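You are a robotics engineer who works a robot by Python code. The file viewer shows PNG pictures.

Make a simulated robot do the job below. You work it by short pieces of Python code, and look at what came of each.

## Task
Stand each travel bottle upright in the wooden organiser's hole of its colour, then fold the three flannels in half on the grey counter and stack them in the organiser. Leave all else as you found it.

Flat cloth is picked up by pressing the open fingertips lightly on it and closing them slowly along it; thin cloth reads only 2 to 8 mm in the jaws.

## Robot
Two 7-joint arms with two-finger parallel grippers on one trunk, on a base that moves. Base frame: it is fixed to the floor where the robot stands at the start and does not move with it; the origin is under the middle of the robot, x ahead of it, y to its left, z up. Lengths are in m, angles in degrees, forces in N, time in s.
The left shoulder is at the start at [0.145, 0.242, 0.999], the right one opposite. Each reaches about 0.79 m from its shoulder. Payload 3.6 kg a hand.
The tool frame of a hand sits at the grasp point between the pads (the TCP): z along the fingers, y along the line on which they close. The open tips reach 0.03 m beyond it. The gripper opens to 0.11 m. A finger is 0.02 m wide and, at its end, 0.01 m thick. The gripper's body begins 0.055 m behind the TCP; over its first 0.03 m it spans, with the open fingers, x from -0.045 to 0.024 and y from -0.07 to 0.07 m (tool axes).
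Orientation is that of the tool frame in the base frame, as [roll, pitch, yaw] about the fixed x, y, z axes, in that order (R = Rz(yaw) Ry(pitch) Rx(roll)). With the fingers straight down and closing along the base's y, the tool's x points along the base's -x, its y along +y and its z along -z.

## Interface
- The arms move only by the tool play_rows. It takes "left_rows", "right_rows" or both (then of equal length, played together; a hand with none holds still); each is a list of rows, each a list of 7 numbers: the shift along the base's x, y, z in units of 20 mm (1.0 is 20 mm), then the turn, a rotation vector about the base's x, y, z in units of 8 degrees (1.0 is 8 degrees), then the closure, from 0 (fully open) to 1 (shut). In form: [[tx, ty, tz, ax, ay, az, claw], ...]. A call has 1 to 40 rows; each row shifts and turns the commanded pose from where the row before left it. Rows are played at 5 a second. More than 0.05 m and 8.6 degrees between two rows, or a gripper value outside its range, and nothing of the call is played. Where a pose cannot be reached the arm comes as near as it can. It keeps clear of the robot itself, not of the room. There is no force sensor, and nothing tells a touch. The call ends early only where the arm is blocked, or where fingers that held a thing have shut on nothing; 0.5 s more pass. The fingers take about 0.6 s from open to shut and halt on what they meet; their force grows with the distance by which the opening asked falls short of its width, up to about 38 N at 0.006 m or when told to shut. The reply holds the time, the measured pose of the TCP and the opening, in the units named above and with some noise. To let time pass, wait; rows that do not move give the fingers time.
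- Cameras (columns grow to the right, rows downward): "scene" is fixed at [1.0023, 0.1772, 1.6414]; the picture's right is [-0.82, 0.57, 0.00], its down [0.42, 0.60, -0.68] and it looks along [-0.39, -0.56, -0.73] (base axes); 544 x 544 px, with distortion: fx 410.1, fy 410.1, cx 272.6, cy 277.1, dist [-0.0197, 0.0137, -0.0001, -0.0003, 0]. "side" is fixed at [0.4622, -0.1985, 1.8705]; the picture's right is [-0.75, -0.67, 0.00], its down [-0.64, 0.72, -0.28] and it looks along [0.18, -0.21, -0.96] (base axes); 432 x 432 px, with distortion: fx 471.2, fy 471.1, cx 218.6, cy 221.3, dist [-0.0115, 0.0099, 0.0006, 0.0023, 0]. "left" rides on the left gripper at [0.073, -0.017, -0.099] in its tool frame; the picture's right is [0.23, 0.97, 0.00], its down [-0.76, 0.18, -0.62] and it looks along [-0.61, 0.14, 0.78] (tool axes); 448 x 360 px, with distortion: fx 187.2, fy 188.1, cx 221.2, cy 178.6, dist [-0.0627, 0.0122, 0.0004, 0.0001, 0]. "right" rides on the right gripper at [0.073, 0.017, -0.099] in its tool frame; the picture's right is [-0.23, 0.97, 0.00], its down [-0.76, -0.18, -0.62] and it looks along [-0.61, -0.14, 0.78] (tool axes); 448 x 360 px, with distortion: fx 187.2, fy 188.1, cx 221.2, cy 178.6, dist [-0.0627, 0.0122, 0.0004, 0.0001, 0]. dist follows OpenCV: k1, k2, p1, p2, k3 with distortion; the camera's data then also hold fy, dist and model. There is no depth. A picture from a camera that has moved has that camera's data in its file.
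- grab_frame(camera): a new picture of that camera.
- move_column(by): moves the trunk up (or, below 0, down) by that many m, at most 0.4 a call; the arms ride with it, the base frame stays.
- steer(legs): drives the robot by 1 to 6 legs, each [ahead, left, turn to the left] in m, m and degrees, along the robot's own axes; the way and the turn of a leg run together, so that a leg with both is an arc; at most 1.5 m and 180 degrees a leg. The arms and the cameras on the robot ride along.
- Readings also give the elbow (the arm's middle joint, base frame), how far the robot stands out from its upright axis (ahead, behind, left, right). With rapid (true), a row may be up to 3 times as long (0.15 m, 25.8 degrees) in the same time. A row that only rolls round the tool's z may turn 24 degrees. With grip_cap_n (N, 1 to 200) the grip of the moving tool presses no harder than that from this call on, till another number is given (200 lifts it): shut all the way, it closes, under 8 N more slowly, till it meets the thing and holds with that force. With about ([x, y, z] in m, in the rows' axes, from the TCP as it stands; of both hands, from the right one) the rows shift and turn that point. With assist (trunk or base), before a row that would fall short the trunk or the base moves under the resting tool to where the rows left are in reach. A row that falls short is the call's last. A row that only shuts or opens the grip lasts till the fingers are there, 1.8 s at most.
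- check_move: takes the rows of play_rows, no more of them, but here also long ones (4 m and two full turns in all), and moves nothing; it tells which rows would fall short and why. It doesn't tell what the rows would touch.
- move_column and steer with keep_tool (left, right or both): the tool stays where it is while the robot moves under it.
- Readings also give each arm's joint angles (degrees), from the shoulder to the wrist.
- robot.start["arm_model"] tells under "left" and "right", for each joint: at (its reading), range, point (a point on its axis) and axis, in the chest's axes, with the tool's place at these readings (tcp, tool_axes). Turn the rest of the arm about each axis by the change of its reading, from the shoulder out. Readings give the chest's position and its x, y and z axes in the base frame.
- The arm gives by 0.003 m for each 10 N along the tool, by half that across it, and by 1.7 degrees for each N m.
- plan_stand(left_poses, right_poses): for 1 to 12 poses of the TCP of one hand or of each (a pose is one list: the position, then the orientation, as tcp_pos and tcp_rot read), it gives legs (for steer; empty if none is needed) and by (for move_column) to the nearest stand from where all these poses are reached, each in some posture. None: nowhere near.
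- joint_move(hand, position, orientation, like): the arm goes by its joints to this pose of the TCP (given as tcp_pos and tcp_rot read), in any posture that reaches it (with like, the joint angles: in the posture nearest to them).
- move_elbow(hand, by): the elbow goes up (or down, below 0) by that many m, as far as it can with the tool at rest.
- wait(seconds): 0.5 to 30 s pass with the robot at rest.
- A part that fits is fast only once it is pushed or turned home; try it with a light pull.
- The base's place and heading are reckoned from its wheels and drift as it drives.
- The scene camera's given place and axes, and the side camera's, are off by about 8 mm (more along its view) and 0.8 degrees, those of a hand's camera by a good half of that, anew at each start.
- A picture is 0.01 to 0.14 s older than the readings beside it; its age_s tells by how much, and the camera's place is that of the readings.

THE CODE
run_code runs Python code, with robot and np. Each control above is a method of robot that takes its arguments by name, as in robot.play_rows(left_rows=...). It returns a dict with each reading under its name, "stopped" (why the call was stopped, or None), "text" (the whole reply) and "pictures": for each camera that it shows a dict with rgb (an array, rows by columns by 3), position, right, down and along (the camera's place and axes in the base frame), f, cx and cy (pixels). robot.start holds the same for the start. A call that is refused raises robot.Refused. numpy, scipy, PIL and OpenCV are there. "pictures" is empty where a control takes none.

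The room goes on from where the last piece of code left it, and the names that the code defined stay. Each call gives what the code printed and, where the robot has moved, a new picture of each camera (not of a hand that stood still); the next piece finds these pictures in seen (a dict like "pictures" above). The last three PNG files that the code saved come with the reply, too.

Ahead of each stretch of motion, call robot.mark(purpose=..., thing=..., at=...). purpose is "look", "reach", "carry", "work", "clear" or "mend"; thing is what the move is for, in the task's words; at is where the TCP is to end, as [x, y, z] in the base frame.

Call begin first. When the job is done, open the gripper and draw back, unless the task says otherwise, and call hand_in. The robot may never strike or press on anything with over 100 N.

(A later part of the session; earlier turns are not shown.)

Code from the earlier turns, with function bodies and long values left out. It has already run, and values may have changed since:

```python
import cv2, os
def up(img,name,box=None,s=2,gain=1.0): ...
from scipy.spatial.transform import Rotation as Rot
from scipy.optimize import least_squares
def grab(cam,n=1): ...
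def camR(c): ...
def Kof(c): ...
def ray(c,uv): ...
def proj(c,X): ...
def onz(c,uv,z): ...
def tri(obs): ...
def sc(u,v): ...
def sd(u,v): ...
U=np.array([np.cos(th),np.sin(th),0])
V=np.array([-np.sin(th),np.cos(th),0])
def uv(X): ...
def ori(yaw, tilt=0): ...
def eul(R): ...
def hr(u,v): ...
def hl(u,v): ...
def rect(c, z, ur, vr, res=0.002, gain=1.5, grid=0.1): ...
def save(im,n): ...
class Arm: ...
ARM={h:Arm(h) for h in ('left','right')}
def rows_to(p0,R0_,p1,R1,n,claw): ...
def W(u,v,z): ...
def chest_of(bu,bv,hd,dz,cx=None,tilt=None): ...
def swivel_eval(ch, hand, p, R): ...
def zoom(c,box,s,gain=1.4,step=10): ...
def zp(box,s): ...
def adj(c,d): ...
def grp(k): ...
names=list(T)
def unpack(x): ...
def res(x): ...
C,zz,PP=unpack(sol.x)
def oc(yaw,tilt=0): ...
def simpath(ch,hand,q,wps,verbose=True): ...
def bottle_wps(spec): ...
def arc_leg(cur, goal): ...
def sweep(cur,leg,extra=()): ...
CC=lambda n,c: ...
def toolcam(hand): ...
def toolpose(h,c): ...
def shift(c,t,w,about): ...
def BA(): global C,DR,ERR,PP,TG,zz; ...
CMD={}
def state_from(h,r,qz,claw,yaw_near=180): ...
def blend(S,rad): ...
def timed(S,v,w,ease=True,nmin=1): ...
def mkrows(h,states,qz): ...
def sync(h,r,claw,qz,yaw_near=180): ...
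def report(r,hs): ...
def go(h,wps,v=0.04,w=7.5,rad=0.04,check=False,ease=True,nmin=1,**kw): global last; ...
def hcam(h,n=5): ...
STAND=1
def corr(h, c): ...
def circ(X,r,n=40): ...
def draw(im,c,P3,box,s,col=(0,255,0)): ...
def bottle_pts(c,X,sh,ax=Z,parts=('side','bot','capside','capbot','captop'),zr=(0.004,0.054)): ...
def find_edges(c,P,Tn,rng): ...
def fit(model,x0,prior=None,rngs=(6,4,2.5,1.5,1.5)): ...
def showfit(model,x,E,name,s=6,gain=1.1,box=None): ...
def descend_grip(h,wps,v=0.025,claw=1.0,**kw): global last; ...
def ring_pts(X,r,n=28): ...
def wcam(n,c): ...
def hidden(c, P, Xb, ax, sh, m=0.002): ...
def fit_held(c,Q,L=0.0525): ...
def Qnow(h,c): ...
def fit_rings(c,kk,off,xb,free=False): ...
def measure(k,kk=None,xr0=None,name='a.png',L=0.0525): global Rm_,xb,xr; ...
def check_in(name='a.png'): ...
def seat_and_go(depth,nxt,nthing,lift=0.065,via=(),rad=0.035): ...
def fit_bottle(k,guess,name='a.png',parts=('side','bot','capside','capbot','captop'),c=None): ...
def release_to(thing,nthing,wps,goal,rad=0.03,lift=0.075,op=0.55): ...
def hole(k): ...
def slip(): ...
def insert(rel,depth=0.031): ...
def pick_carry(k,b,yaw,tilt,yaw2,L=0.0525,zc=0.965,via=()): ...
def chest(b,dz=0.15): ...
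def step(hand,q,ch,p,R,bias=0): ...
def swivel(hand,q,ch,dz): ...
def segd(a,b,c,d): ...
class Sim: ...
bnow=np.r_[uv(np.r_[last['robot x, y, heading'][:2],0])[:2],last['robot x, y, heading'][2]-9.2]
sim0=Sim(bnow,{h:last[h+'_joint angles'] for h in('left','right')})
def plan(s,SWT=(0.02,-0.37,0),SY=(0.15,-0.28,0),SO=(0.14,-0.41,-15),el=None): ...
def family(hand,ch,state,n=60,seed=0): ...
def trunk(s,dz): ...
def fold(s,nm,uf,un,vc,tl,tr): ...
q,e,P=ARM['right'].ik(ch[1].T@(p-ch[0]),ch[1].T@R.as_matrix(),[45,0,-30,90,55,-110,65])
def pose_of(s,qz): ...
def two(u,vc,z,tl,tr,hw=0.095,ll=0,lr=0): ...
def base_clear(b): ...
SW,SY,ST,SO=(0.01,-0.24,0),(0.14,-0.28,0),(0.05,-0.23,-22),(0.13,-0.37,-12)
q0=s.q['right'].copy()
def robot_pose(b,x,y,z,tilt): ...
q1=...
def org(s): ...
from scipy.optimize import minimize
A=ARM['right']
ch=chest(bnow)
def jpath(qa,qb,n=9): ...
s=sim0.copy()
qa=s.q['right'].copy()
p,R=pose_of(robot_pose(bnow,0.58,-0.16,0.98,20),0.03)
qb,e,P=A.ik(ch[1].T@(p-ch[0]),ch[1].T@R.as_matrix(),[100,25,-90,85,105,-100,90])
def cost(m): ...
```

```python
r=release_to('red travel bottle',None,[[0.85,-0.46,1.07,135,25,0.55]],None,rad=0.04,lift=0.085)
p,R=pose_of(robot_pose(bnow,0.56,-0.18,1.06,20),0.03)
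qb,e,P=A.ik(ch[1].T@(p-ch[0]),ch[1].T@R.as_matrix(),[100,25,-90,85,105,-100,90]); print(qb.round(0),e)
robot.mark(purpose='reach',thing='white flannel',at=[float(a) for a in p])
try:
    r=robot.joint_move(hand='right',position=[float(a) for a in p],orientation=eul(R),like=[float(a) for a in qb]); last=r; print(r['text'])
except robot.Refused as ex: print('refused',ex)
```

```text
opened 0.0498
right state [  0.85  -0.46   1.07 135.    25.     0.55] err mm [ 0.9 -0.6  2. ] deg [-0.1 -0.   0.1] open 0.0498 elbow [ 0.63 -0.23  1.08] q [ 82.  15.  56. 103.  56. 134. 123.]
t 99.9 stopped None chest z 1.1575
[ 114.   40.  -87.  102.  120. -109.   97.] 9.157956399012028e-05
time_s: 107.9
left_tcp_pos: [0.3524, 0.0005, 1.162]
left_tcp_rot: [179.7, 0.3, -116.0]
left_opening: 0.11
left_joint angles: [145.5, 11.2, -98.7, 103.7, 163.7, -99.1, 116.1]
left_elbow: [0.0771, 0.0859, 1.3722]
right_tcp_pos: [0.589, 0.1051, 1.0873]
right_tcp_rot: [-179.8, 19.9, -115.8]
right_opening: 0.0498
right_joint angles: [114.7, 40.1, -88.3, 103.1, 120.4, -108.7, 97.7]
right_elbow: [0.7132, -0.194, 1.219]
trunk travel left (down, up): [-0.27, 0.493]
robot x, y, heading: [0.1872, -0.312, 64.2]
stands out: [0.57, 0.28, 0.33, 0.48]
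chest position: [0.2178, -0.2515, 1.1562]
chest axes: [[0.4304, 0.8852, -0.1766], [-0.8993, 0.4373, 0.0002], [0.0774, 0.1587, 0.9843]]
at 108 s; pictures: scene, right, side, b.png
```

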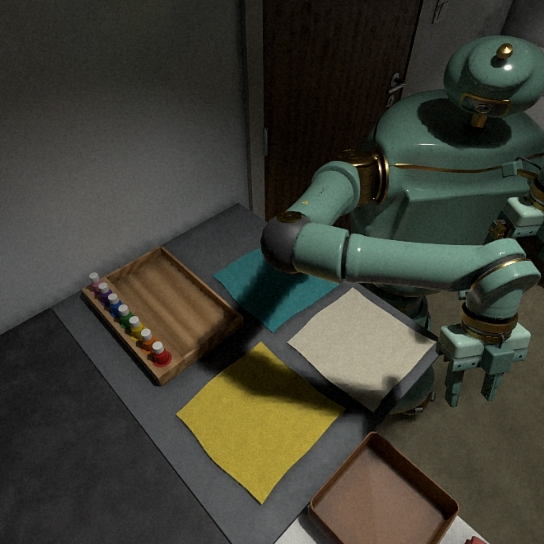

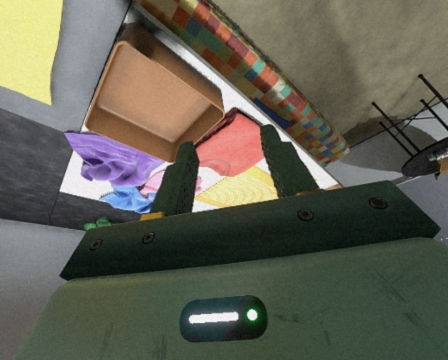

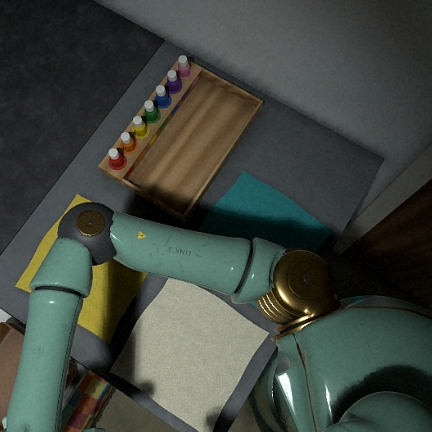

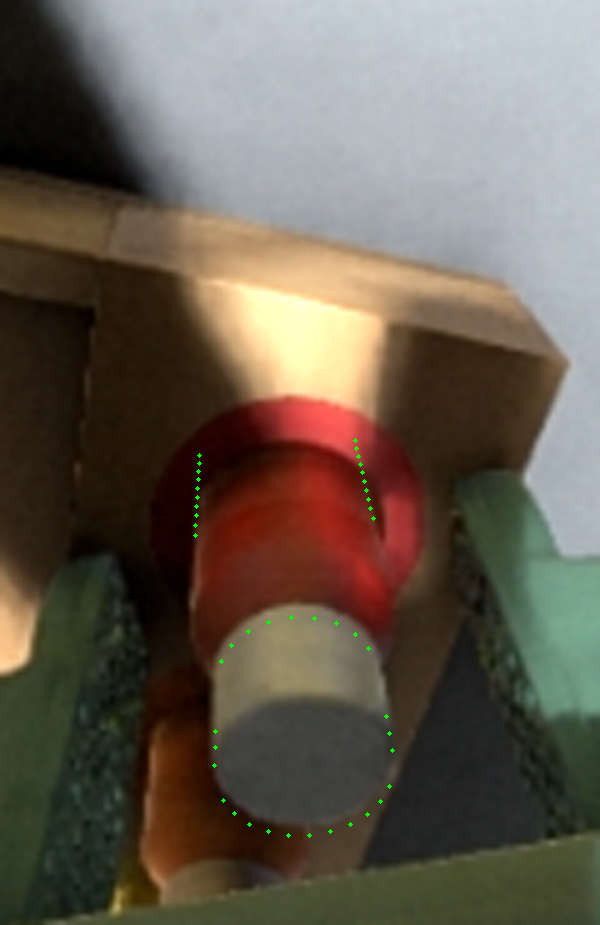

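```python
def drive(b,extra=(),dry=False,**kw):
    global last,STAND
    cur=np.array(last['robot x, y, heading']); g=W(b[0],b[1],0); leg=arc_leg(cur,[g[0],g[1],b[2]+9.2]); print('leg',np.round(leg,3))
    h=np.radians(cur[2]); el=np.array([[np.cos(h),np.sin(h)],[-np.sin(h),np.cos(h)]])@(np.array(last['right_elbow'][:2])-cur[:2])
    sweep(cur,leg,[el])
    if dry: return
    r=robot.steer(legs=[leg],**kw); last=r; STAND+=1
    print('base',basepos().round(3),'stopped',r['stopped'],'t',r['time_s'])
    for hh in('left','right'): print(hh,uv(np.array(r[hh+'_tcp_pos'])).round(3),r[hh+'_tcp_rot'],r[hh+'_opening'],'elbow',uv(np.array(r[hh+'_elbow'])).round(2))
    return r
def basepos(): return np.r_[uv(np.r_[last['robot x, y, heading'][:2],0])[:2],last['robot x, y, heading'][2]-9.2]
g=W(*SW[:2],0); cur=np.array(last['robot x, y, heading']); sweep(cur,arc_leg(cur,[g[0],g[1],9.2]))
robot.mark(purpose='reach',thing='white flannel',at=[float(a) for a in W(0.605,-0.33,0.85)])
r=drive(SW)
```

```text
{'bin': 0.056, 'pedal': 0.043, 'leg': 0.073, 'wall': 0.169} min v of extras [] end [ 0.048 -0.235]
leg [ -0.068   0.15  -55.   ]
{'bin': 0.056, 'pedal': 0.043, 'leg': 0.073, 'wall': 0.169} min v of extras [np.float64(-0.661)] end [ 0.048 -0.235]
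base [ 0.012 -0.238 -1.3  ] stopped None t 111.0
left [ 0.363 -0.256  1.162] [179.7, 0.3, -172.3] 0.11 elbow [0.33 0.03 1.37]
right [ 0.556 -0.428  1.088] [-179.8, 19.9, -172.1] 0.0498 elbow [ 0.34 -0.67  1.22]
at 111 s; pictures: scene, right, left, side
```

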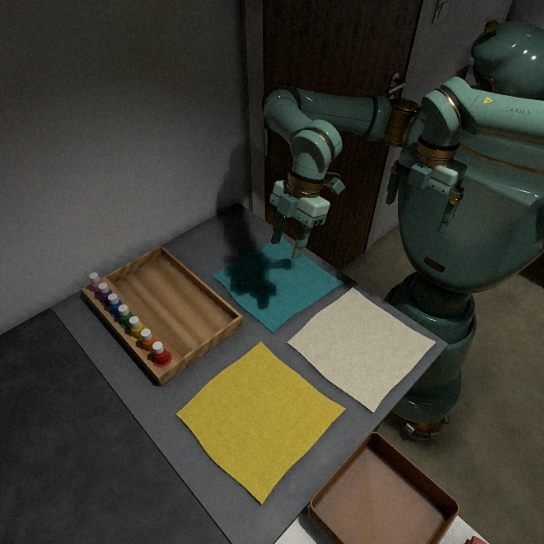

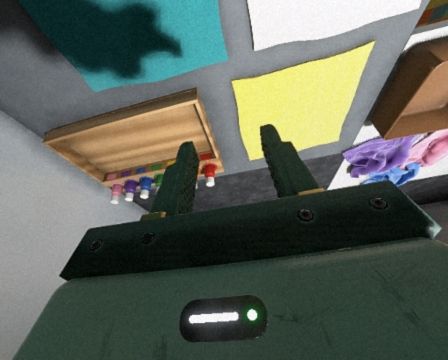

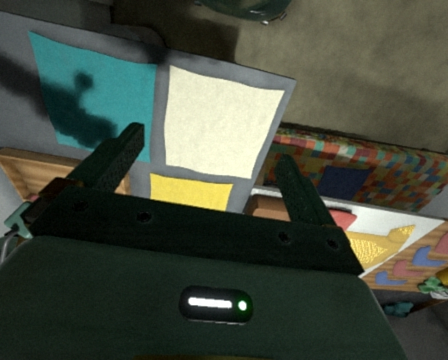

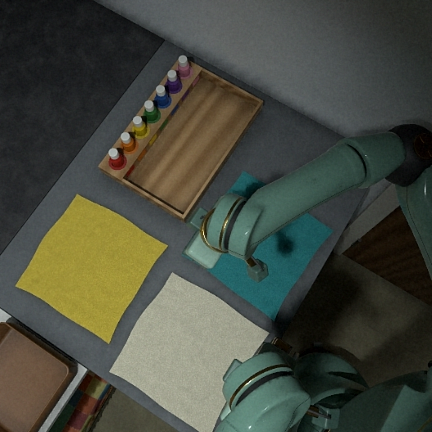

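```python
QZ=0.03
def sync2(h,claw):
    r=last; s=state_from(h,r,QZ,claw,180); R=Rot.from_euler('xyz',r[h+'_tcp_rot'],degrees=True); Rm=R.as_matrix()
    def f(x): return (pose_of([0,0,0,x[0],x[1],0,x[2]],0)[1]*R.inv()).as_rotvec()
    x=least_squares(f,[s[3],s[4],0]).x
    CMD[h]=dict(p=np.array(r[h+'_tcp_pos']),R=R,s=np.r_[s[:3],x[0],x[1],claw,x[2]])
sync2('left',0); sync2('right',0.55); print(CMD['left']['s'].round(3),CMD['right']['s'].round(3))
def blend2(S,rad):
    S=[np.array(s,float) for s in S]; out=[S[0]]
    ln=lambda a,b: max(np.linalg.norm((a-b).reshape(-1,7)[:,:3],axis=1).max(),1e-6)
    for i in range(1,len(S)-1):
        r=rad[i-1] if hasattr(rad,'__len__') else rad
        a=S[i]+(S[i-1]-S[i])*min(r/ln(S[i],S[i-1]),0.5); b=S[i]+(S[i+1]-S[i])*min(r/ln(S[i],S[i+1]),0.5)
        for t in np.linspace(0,1,12): out.append((1-t)**2*a+2*t*(1-t)*S[i]+t*t*b)
    return np.array(out+[S[-1]])
def timed2(S,v,w,ease=True,dc=0.35):
    d=np.diff(S,axis=0).reshape(len(S)-1,-1,7)
    c=np.maximum(np.linalg.norm(d[:,:,:3],axis=2)/v,np.linalg.norm(d[:,:,[3,4,6]],axis=2)/w).max(1); c=np.maximum(c,np.abs(d[:,:,5]).max(1)/dc)+1e-9
    s=np.r_[0,np.cumsum(c)]; L=s[-1]
    if ease and L>2: n=int(np.ceil(L+1.6)); sp=np.ones(n); sp[0]=0.45;sp[-1]=0.3;sp[-2]=0.7
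    else: n=max(1,int(np.ceil(L-1e-6))); sp=np.ones(n)
    t=np.cumsum(sp)/sp.sum()*L
    return np.array([np.interp(t,s,S[:,j]) for j in range(S.shape[1])]).T
def predict(S):
    s=Sim(basepos(),{h:last[h+'_joint angles'] for h in('left','right')},last['chest position'][2]-1.0063); ch=chest(s.b,s.dz); vm=0;zm=9;em=0
    for st_ in S:
        for h,x in(('left',st_[:7]),('right',st_[7:])):
            s.q[h],e,P=step(h,s.q[h],ch,*pose_of(x,QZ)); em=max(em,e); zm=min(zm,P[3][2])
            if h=='right': vm=min(vm,P[3]@V)
    return vm,zm,em
def play2(S,check=False,vlim=-0.785,**kw):
    global last
    rl,pl,Rl=mkrows('left',S[:,:7],QZ); rr,pr,Rr=mkrows('right',S[:,7:],QZ)
    ck=robot.check_move(left_rows=rl,right_rows=rr); vm,zm,em=predict(S)
    if check or 'fall short' in ck['text'] or vm<vlim or zm<0.93:
        print('NOT PLAYED rows',len(S),ck['text'],'| model: right elbow v min %.3f, elbow z min %.3f, err %.3f'%(vm,zm,em)); return None
    r=robot.play_rows(left_rows=rl,right_rows=rr,**kw); last=r
    CMD['left']=dict(p=pl,R=Rl,s=S[-1,:7].copy()); CMD['right']=dict(p=pr,R=Rr,s=S[-1,7:].copy()); report(r,['left','right'])
    if r['stopped']: print(r['text'])
    return r
def cur2(): return np.r_[CMD['left']['s'],CMD['right']['s']]
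def path2(wps,v=0.04,w=7.5,rad=0.04,ease=True,dc=0.35,start=None): return timed2(blend2([cur2() if start is None else start]+[np.r_[a,b] for a,b in wps],rad),v,w,ease,dc)
def go2(wps,v=0.04,w=7.5,rad=0.04,ease=True,dc=0.35,**kw): return play2(path2(wps,v,w,rad,ease,dc),**kw)
def hands(n=5): return corr('left',hcam('left',n)),corr('right',hcam('right',n))
def mark_pts(im,ur,vr,res,P,col=(255,0,0)):
    for p in P: cv2.drawMarker(im,(int(round((vr[1]-p[1])/res)),int(round((ur[1]-p[0])/res))),col,cv2.MARKER_CROSS,11,1)
    return im
cl,cr=hands()
ur,vr=(0.32,0.72),(-0.46,-0.06); cp=[uv(PP[k]) for k in names if grp(k)=='cloth']
save(np.hstack([mark_pts(rect(c,0.818,ur,vr,0.0006,1.0,0.05),ur,vr,0.0006,cp) for c in(cl,cr)]),'a.png')
```

```text
[  0.363  -0.256   1.132 178.502   0.308   0.     -0.3  ] [  0.566  -0.429   1.059 178.632  19.896   0.55    0.188]
at 111 s; pictures: a.png
```

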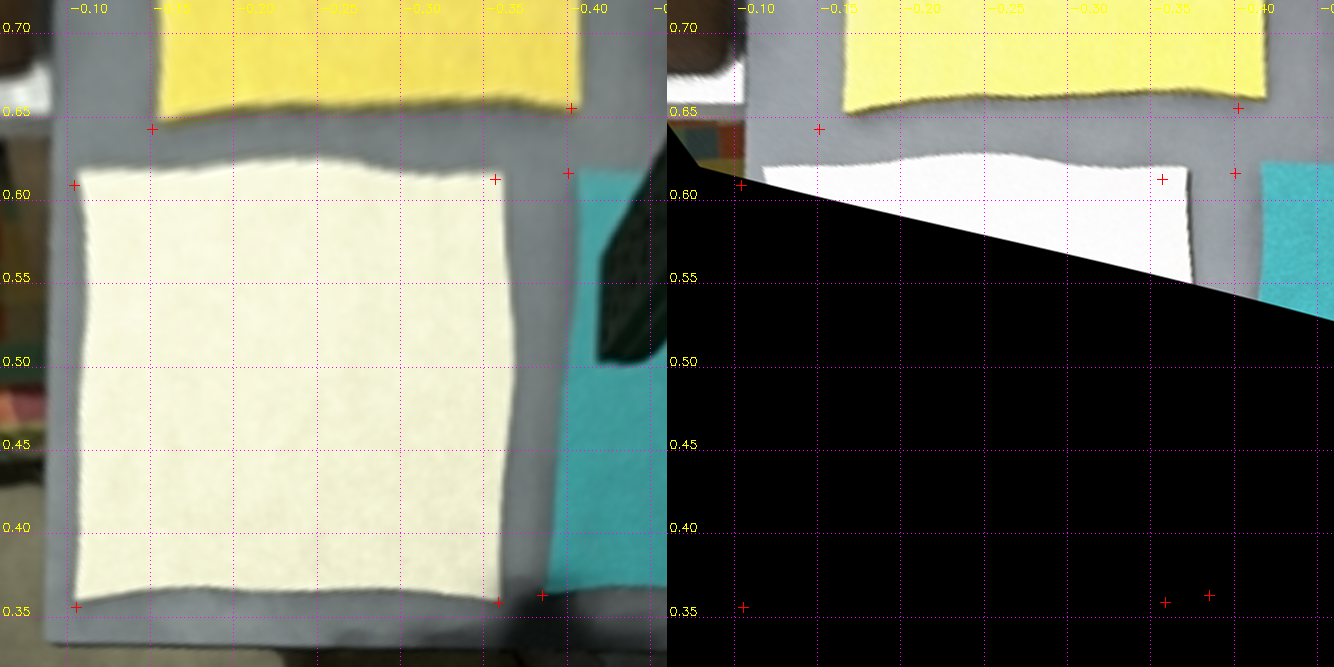

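```python
def H7(u,v,z,tilt=0,claw=0.62,lean=0,yaw=180): return np.array([u,v,z,yaw,tilt,claw,lean],float)
robot.mark(purpose='reach',thing='white flannel',at=[float(a) for a in W(0.608,-0.338,0.848)])
r=go2([(H7(0.57,-0.14,0.96),H7(0.60,-0.35,0.94,4)),(H7(0.608,-0.137,0.855),H7(0.610,-0.338,0.855))],rad=0.08)
cl,cr=hands()
def tipmarks(im,h,ur,vr,res):
    s=CMD[h]['s']; op=last[h+'_opening']; c=uv(np.array(last[h+'_tcp_pos'])+QZ*CMD[h]['R'].as_matrix()[:,2])
    for sg in(-1,1):
        a=(int((vr[1]-(c[1]+sg*op/2))/res),int((ur[1]-(c[0]-0.01))/res)); b=(int((vr[1]-(c[1]+sg*(op/2+0.01)))/res),int((ur[1]-(c[0]+0.01))/res)); cv2.rectangle(im,a,b,(255,0,0),1)
    return im
def topviews(cl,cr,z=0.818,du=(-0.10,0.06),dv=0.08,res=0.0003,name='a.png',gain=1.0):
    ims=[]
    for h,c in(('left',cl),('right',cr)):
        s=CMD[h]['s']; ur=(round(s[0],2)+du[0],round(s[0],2)+du[1]); vr=(round(s[1],2)-dv,round(s[1],2)+dv)
        ims.append(tipmarks(rect(c,z,ur,vr,res,gain,0.02),h,ur,vr,res))
    n=min(i.shape[0] for i in ims); save(np.hstack([i[:n] for i in ims]),name)
topviews(cl,cr)
```

```text
left state [ 6.08e-01 -1.37e-01  8.55e-01  1.80e+02  0.00e+00  6.20e-01  0.00e+00] err mm [-0.3 -0.4  0.4] deg [ 0.2  0.1 -0.1] open 0.042 elbow [0.41 0.06 1.15] q [ 102.   17. -108.   68.  124.  -88.   77.]
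right state [  0.61   -0.338   0.855 180.      0.      0.62    0.   ] err mm [0.1 0.9 0.7] deg [-0.1 -0.1 -0.1] open 0.0408 elbow [ 0.4  -0.53  1.11] q [  93.   13.  -92.   63.  116. -101.   80.]
t 114.7 stopped None chest z 1.1562
at 115 s; pictures: scene, right, left, side, a.png
```

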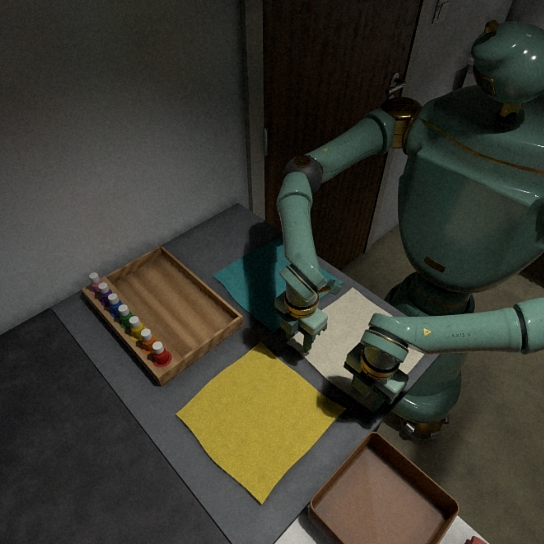

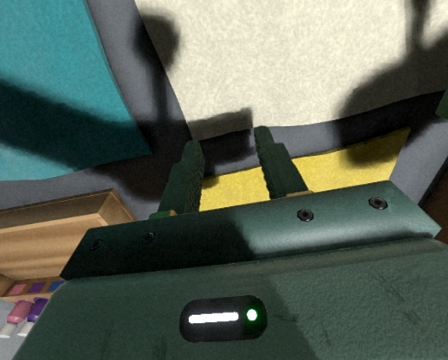

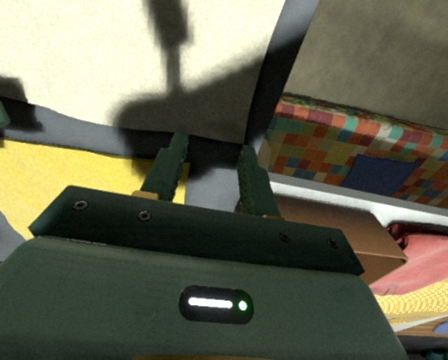

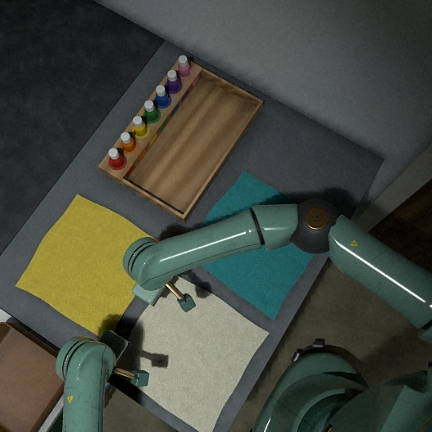

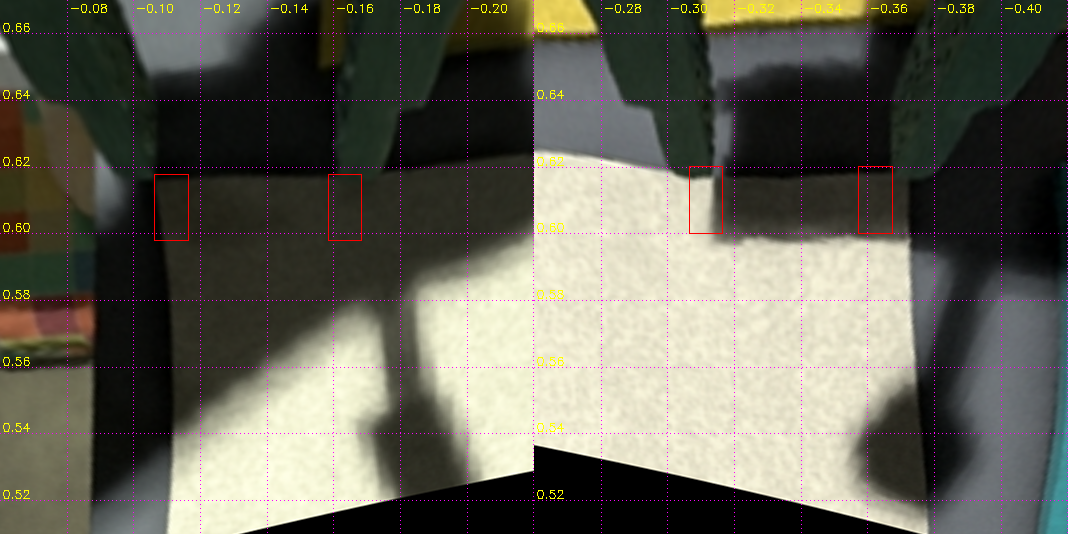

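```python
def zerr(r,h): return r[h+'_tcp_pos'][2]-CMD[h]['p'][2]
np.set_printoptions(suppress=True,linewidth=200)
r=go2([(H7(0.611,-0.138,0.824),H7(0.611,-0.343,0.824))],v=0.015)
def camz(h,n=3): return np.mean([toolpose(h,grab(h,1))[0][2] for i in range(n)])-CMD[h]['p'][2]
e0={h:camz(h) for h in('left','right')}; print(e0)
def touch(e0,stepz=0.003,need=0.0015,zmin=0.806):
    done={'left':False,'right':False}
    while not all(done.values()):
        S=cur2()
        for h,i in(('left',2),('right',9)):
            if not done[h]: S[i]-=stepz
        if min(S[2],S[9])<zmin: print('floor limit'); break
        rl,pl,Rl=mkrows('left',[S[:7]],QZ); rr,pr,Rr=mkrows('right',[S[7:]],QZ)
        r=robot.play_rows(left_rows=rl,right_rows=rr); globals()['last']=r
        CMD['left']=dict(p=pl,R=Rl,s=S[:7].copy()); CMD['right']=dict(p=pr,R=Rr,s=S[7:].copy())
        e={h:camz(h,2)-e0[h] for h in done}; print('z',S[[2,9]].round(4),'give mm',{h:round(e[h]*1000,1) for h in e},'reading',[round((zerr(r,h))*1000,1) for h in e],r['stopped'])
        for h in done: done[h]=done[h] or e[h]>need
        if r['stopped']: break
touch(e0)
cl,cr=hands(); save(np.hstack([zoom(cl,(150,90,300,220),5,2.0),zoom(cr,(150,90,300,220),5,2.0)]),'a.png')
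```

```text
left state [  0.611  -0.138   0.824 180.      0.      0.62    0.   ] err mm [-0.5  0.4  2.3] deg [ 0.  -0.1 -0.1] open 0.042 elbow [0.41 0.05 1.13] q [  98.   16. -108.   65.  121.  -85.   75.]
right state [  0.611  -0.343   0.824 180.      0.      0.62    0.   ] err mm [-1.   0.8  1.5] deg [-0.1 -0.1 -0. ] open 0.0408 elbow [ 0.4  -0.53  1.09] q [ 89.  13. -92.  61. 112. -97.  77.]
t 115.9 stopped None chest z 1.1564
{'left': np.float64(0.001992480225752935), 'right': np.float64(0.0005107870687278693)}
z [0.821 0.821] give mm {'left': np.float64(2.3), 'right': np.float64(2.3)} reading [np.float64(4.5), np.float64(3.9)] None
at 116 s; pictures: scene, right, left, side, a.png
```

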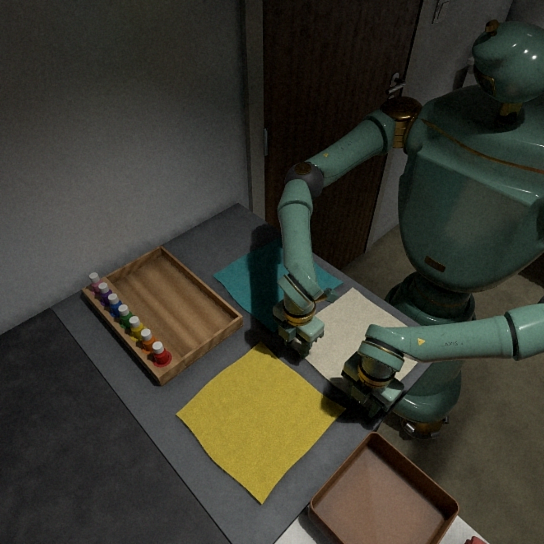

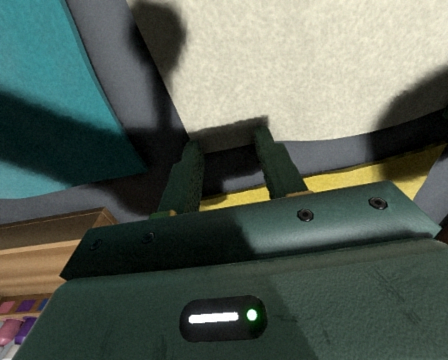

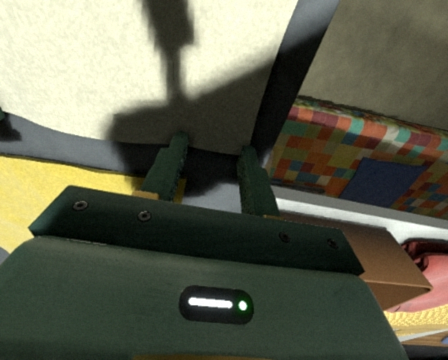

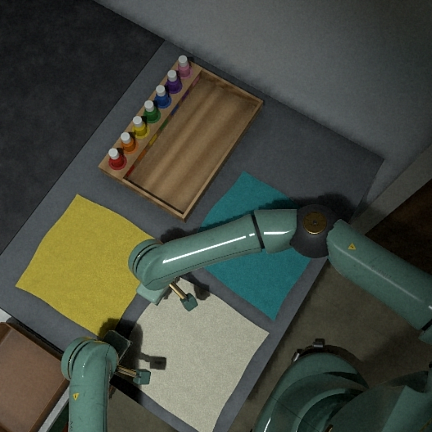

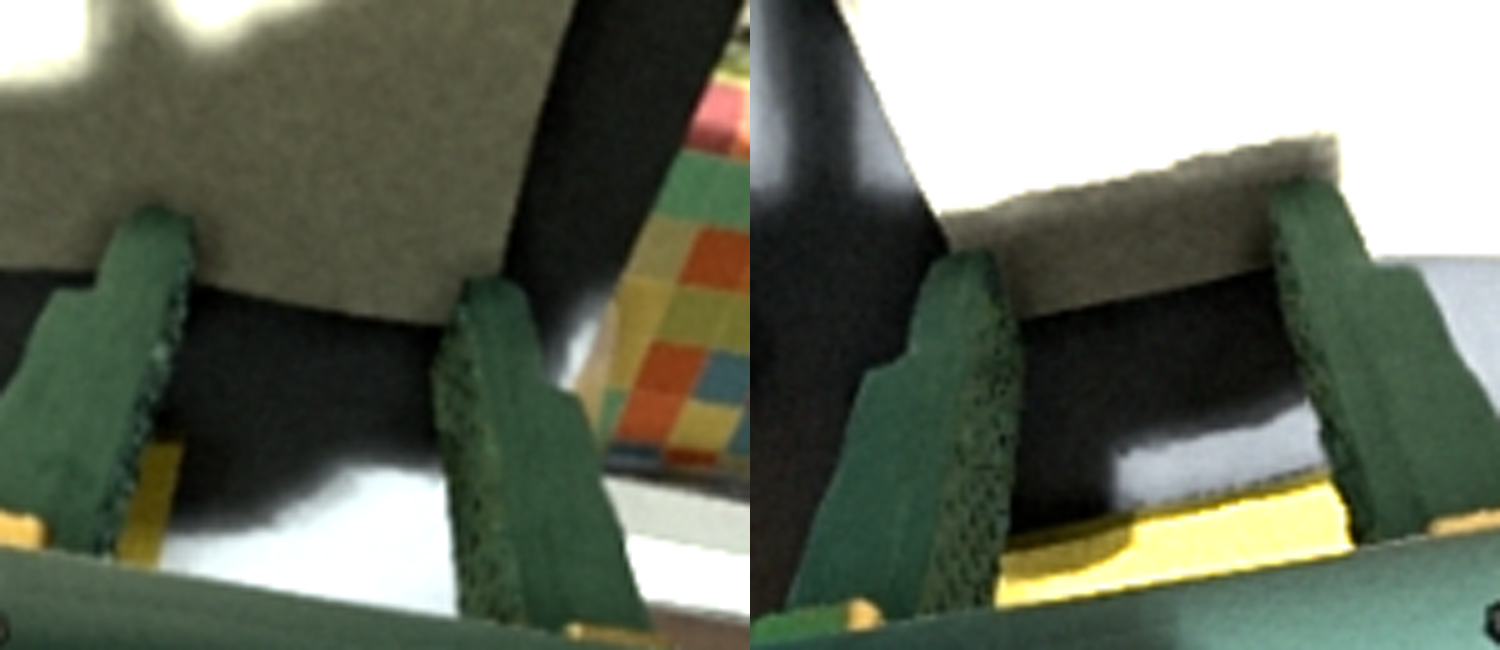

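```python
robot.mark(purpose='work',thing='white flannel',at=[float(a) for a in W(0.365,-0.335,0.86)])
def pinch(inw=0.008,dz=0.001,n=8):
    S0_=cur2(); S1_=S0_.copy(); S1_[1]-=inw; S1_[8]+=inw; S1_[[2,9]]+=dz; S1_[[5,12]]=1.0
    S=np.array([S0_+(S1_-S0_)*f for f in np.linspace(0,1,n+1)[1:]]+[S1_])
    return play2(S,grip_cap_n=200)
r=pinch()
cl,cr=hands(); save(np.hstack([zoom(cl,(150,70,300,220),5,1.6),zoom(cr,(150,70,300,220),5,1.6)]),'a.png')
```

```text
left state [  0.611  -0.146   0.822 180.      0.      1.      0.   ] err mm [-1.   0.7  4.2] deg [ 0.1 -0.3 -0.3] open 0.0047 elbow [0.41 0.05 1.13] q [  98.   15. -108.   64.  121.  -86.   75.]
right state [  0.611  -0.335   0.822 180.      0.      1.      0.   ] err mm [-0.9  0.   2.9] deg [-0.4 -0.2 -0. ] open 0.0 elbow [ 0.4  -0.52  1.09] q [ 89.  12. -92.  60. 112. -98.  77.]
t 118.2 stopped None chest z 1.1565
at 118 s; pictures: scene, right, left, side, a.png
```

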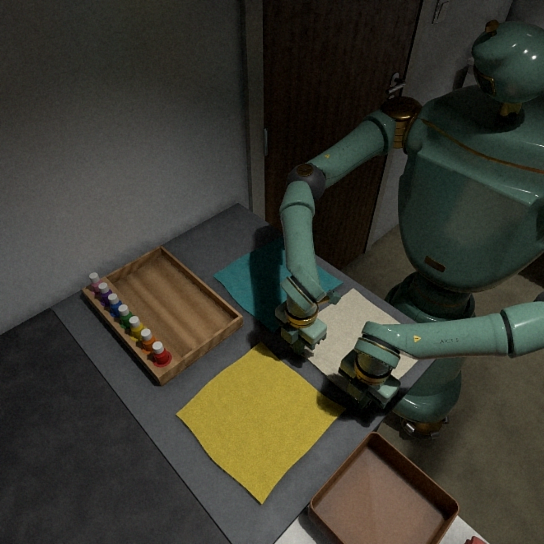

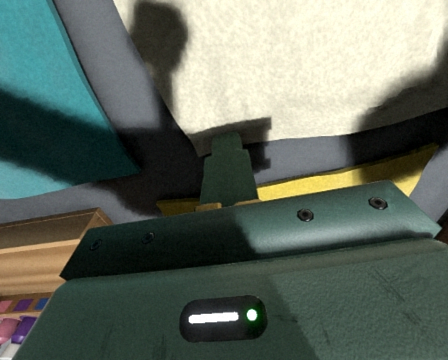

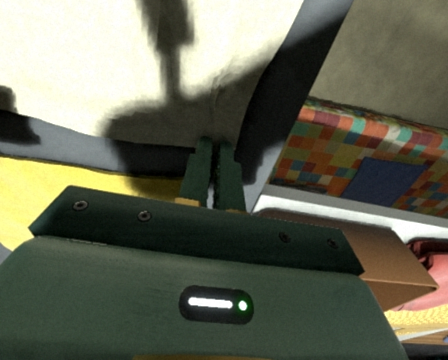

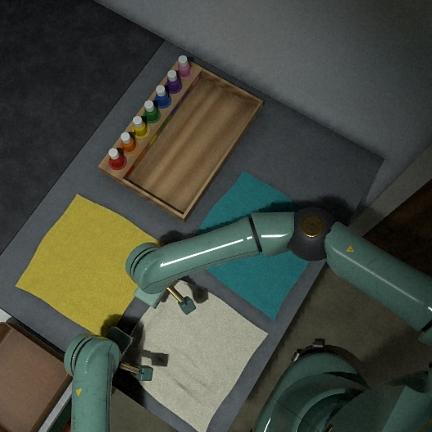

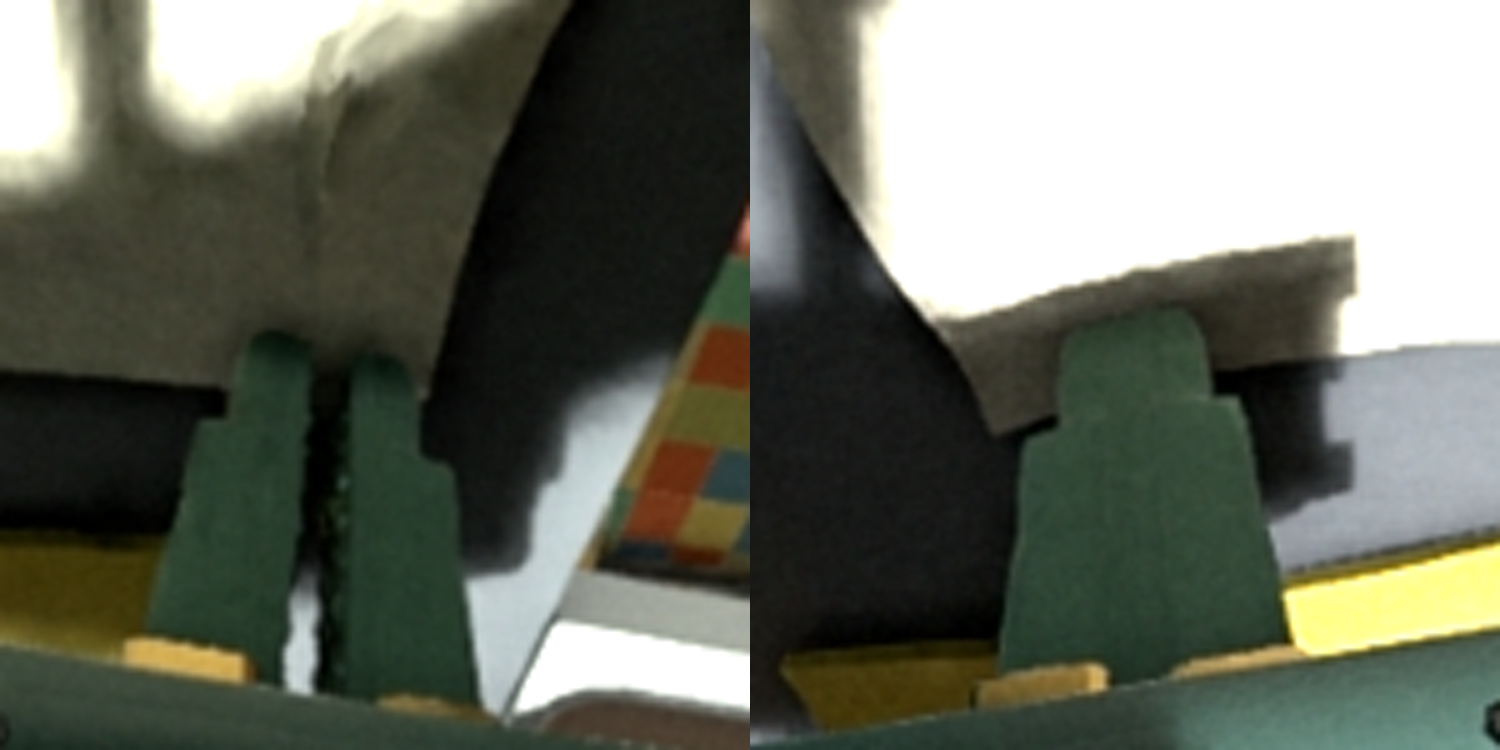

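```python
D8=grab('side',10); S8=grab('scene',10)
def enh(im,lo,hi): return np.clip((im.astype(float)-lo)/(hi-lo)*255,0,255).astype(np.uint8)
ur,vr=(0.33,0.68),(-0.42,-0.07)
save(np.hstack([enh(rect(wcam('side',D8),0.818,ur,vr,0.0005,1.0,0),60,190),enh(rect(wcam('scene',S8),0.818,ur,vr,0.0005,1.0,0),60,200)]),'b.png')
topviews(cl,cr,z=0.825,gain=1.8)
```

```text
at 118 s; pictures: b.png, a.png
```

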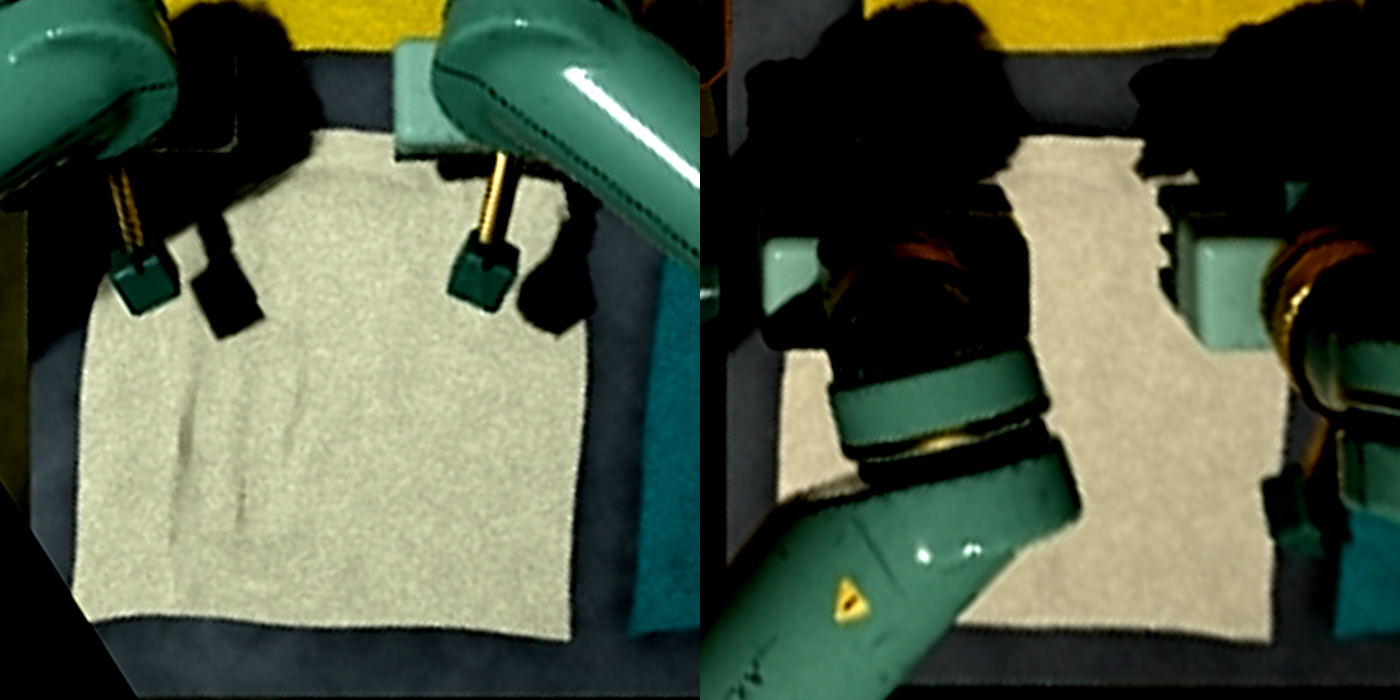

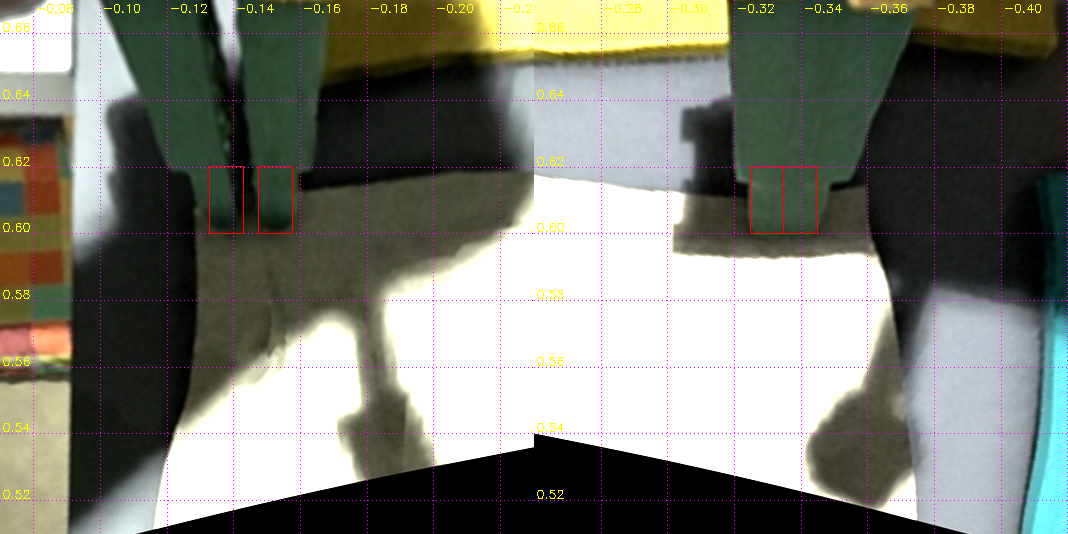

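```python
robot.mark(purpose='mend',thing='white flannel',at=[float(a) for a in W(0.604,-0.328,0.85)])
Lh=CMD['left']['s'].copy()
S=[np.r_[Lh,H7(0.611,-0.335,0.832,0,1.0)],np.r_[Lh,H7(0.608,-0.331,0.836,0,0.75)],np.r_[Lh,H7(0.605,-0.328,0.836,0,0.54)],np.r_[Lh,H7(0.604,-0.328,0.833,0,0.54)],np.r_[Lh,H7(0.604,-0.328,0.826,0,0.54)],np.r_[Lh,H7(0.604,-0.328,0.8195,0,0.54)]]
r=play2(np.array(S))
cl,cr=hands(3); save(zoom(cr,(150,70,300,220),5,1.6),'b.png')
S=[np.r_[Lh,H7(0.604,-0.328+0.004*f,0.8195,0,0.54+0.46*f)] for f in np.linspace(0,1,11)[1:]]; S.append(S[-1])
r=play2(np.array(S))
cl,cr=hands(); save(np.hstack([zoom(cl,(150,70,300,220),5,1.6),zoom(cr,(150,70,300,220),5,1.6)]),'a.png')
```

```text
left state [  0.611  -0.146   0.822 180.      0.      1.      0.   ] err mm [-1.   0.6  4.3] deg [ 0.2 -0.3 -0.3] open 0.0046 elbow [0.41 0.05 1.13] q [  98.   15. -108.   64.  121.  -86.   75.]
right state [  0.604   -0.328    0.8195 180.       0.       0.54     0.    ] err mm [-0.7  0.9  5.4] deg [-0.2 -0.   0.1] open 0.0507 elbow [ 0.4  -0.52  1.09] q [ 89.  12. -92.  61. 112. -98.  79.]
t 119.7 stopped None chest z 1.1567
left state [  0.611  -0.146   0.822 180.      0.      1.      0.   ] err mm [-0.5  0.7  5. ] deg [ 0.1 -0.3 -0.3] open 0.0046 elbow [0.41 0.05 1.13] q [  98.   15. -108.   65.  121.  -86.   75.]
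right state [  0.604   -0.324    0.8195 180.       0.       1.       0.    ] err mm [-0.2 -3.1  5.9] deg [-0.   0.3  0.1] open 0.0389 elbow [ 0.4  -0.52  1.09] q [ 89.  12. -92.  61. 113. -98.  79.]
t 121.2 stopped stopped in row 2 (right hand): the held thing left the tool; the commanded pose is now the measured one chest z 1.1563
time_s: 121.2
left_tcp_pos: [0.6259, -0.0458, 0.857]
left_tcp_rot: [179.9, 0.3, -171.1]
left_opening: 0.0046
left_joint angles: [98.0, 14.9, -108.2, 64.8, 120.9, -85.6, 75.3]
left_elbow: [0.3991, 0.114, 1.132]
right_tcp_pos: [0.6483, -0.2264, 0.8554]
right_tcp_rot: [-180.0, -0.3, -170.7]
right_opening: 0.0389
right_joint angles: [89.2, 11.6, -91.8, 61.2, 112.6, -98.0, 78.7]
right_elbow: [0.475, -0.452, 1.0931]
left joints allow a turn about the tool's z of: [250.0, -110.0]
right joints allow a turn about the tool's z of: [100.0, -250.0]
trunk travel left (down, up): [-0.27, 0.493]
robot x, y, heading: [0.0497, -0.2333, 7.9]
stands out: [0.65, 0.31, 0.37, 0.34]
chest position: [0.1147, -0.223, 1.1563]
chest axes: [[0.9752, 0.1338, -0.1762], [-0.136, 0.9907, -0.0001], [0.1746, 0.024, 0.9843]]
stopped in row 2 (right hand): the held thing left the tool; the commanded pose is now the measured one
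at 121 s; pictures: scene, right, side, b.png, a.png
```

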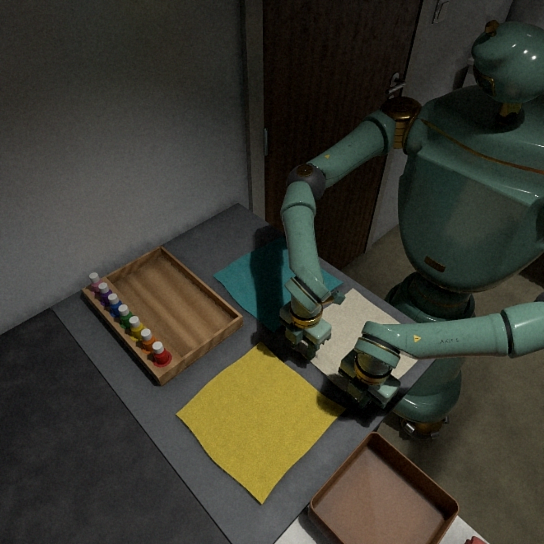

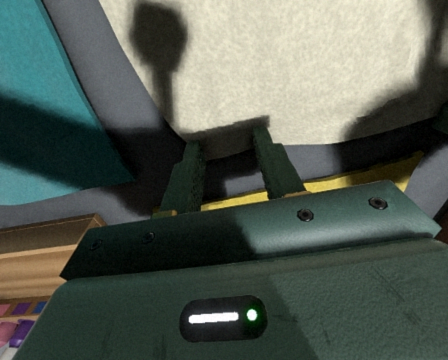

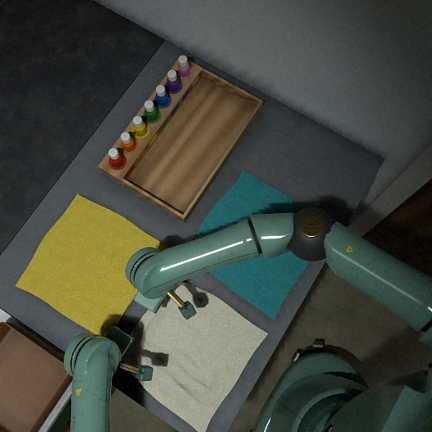

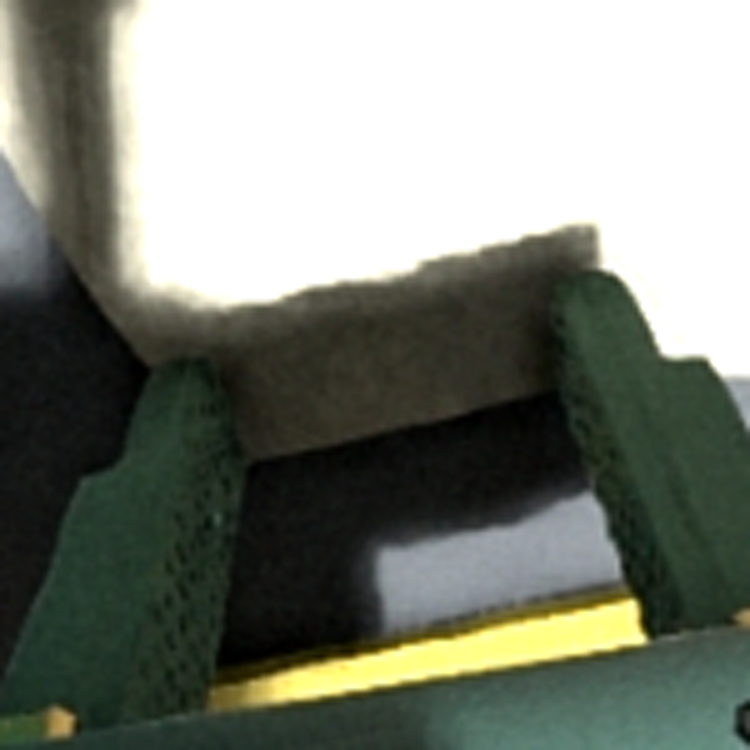

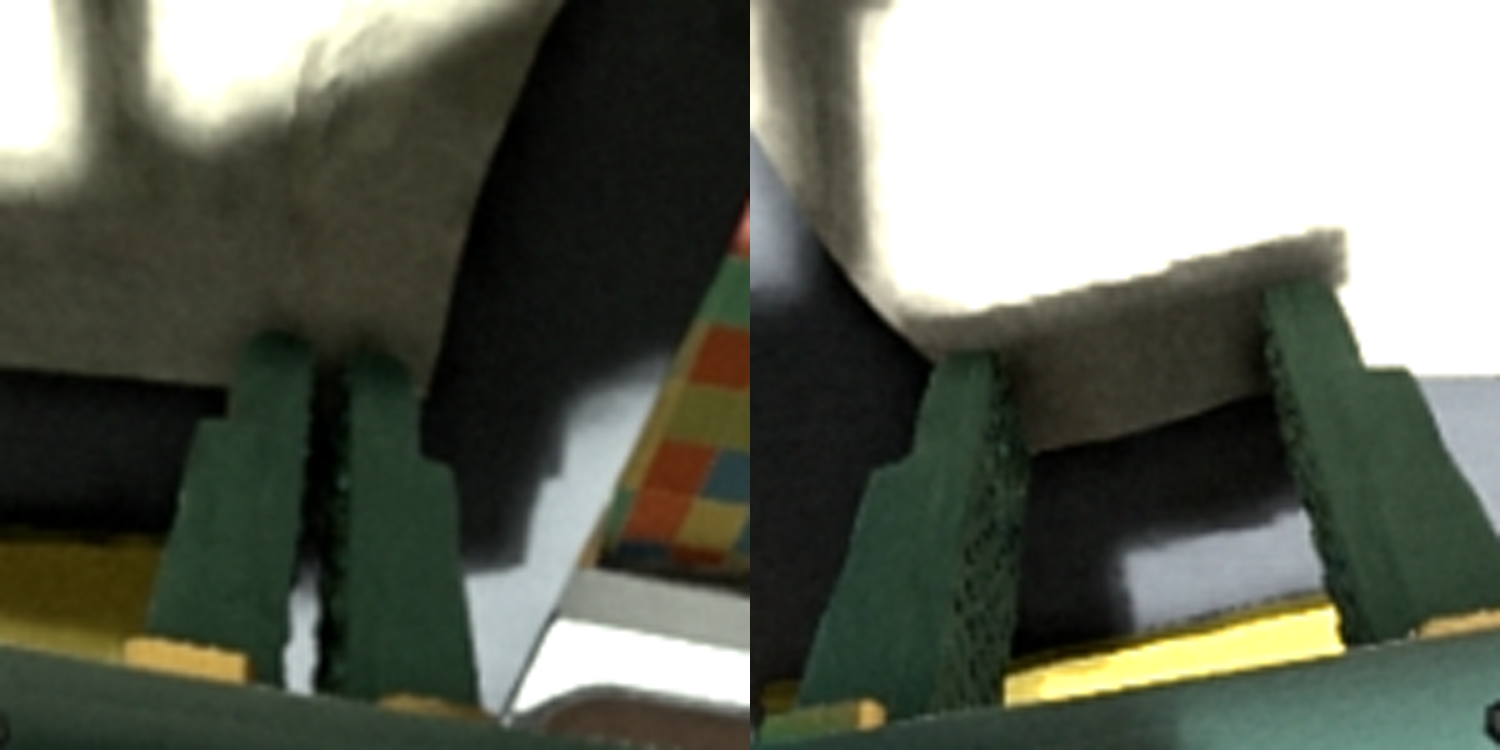

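```python
sync2('right',0.645); print(CMD['right']['s'])
s0=CMD['right']['s'].copy()
S=[]
for f,dz in [(0,0.004)]+[(f,0.004) for f in np.linspace(0,1,8)[1:]]+[(1,0.004)]:
    s_=s0.copy(); s_[2]-=dz; s_[1]+=0.004*f; s_[5]=0.645+0.355*f; S.append(s_)
rows,p,R=mkrows('right',S,QZ); r=robot.play_rows(right_rows=rows); last=r; CMD['right']=dict(p=p,R=R,s=S[-1]); report(r,['left','right'])
cl,cr=hands(); save(np.hstack([zoom(cl,(150,70,300,220),5,1.6),zoom(cr,(150,70,300,220),5,1.6)]),'a.png')
```

```text
[  0.60360626  -0.3271389    0.82540041 180.1         -0.3          0.645        0.        ]
left state [  0.611  -0.146   0.822 180.      0.      1.      0.   ] err mm [-0.9 -0.3  4.7] deg [-0.1 -0.3 -0.3] open 0.0048 elbow [0.41 0.05 1.13] q [  98.   15. -108.   65.  121.  -85.   75.]
right state [  0.6036  -0.3231   0.8214 180.1     -0.3      1.       0.    ] err mm [0.5 0.1 3.4] deg [-0.1 -0.   0.1] open 0.0064 elbow [ 0.4  -0.52  1.09] q [ 89.  11. -92.  60. 112. -98.  78.]
t 128.4 stopped None chest z 1.1566
at 128 s; pictures: scene, right, side, a.png
```

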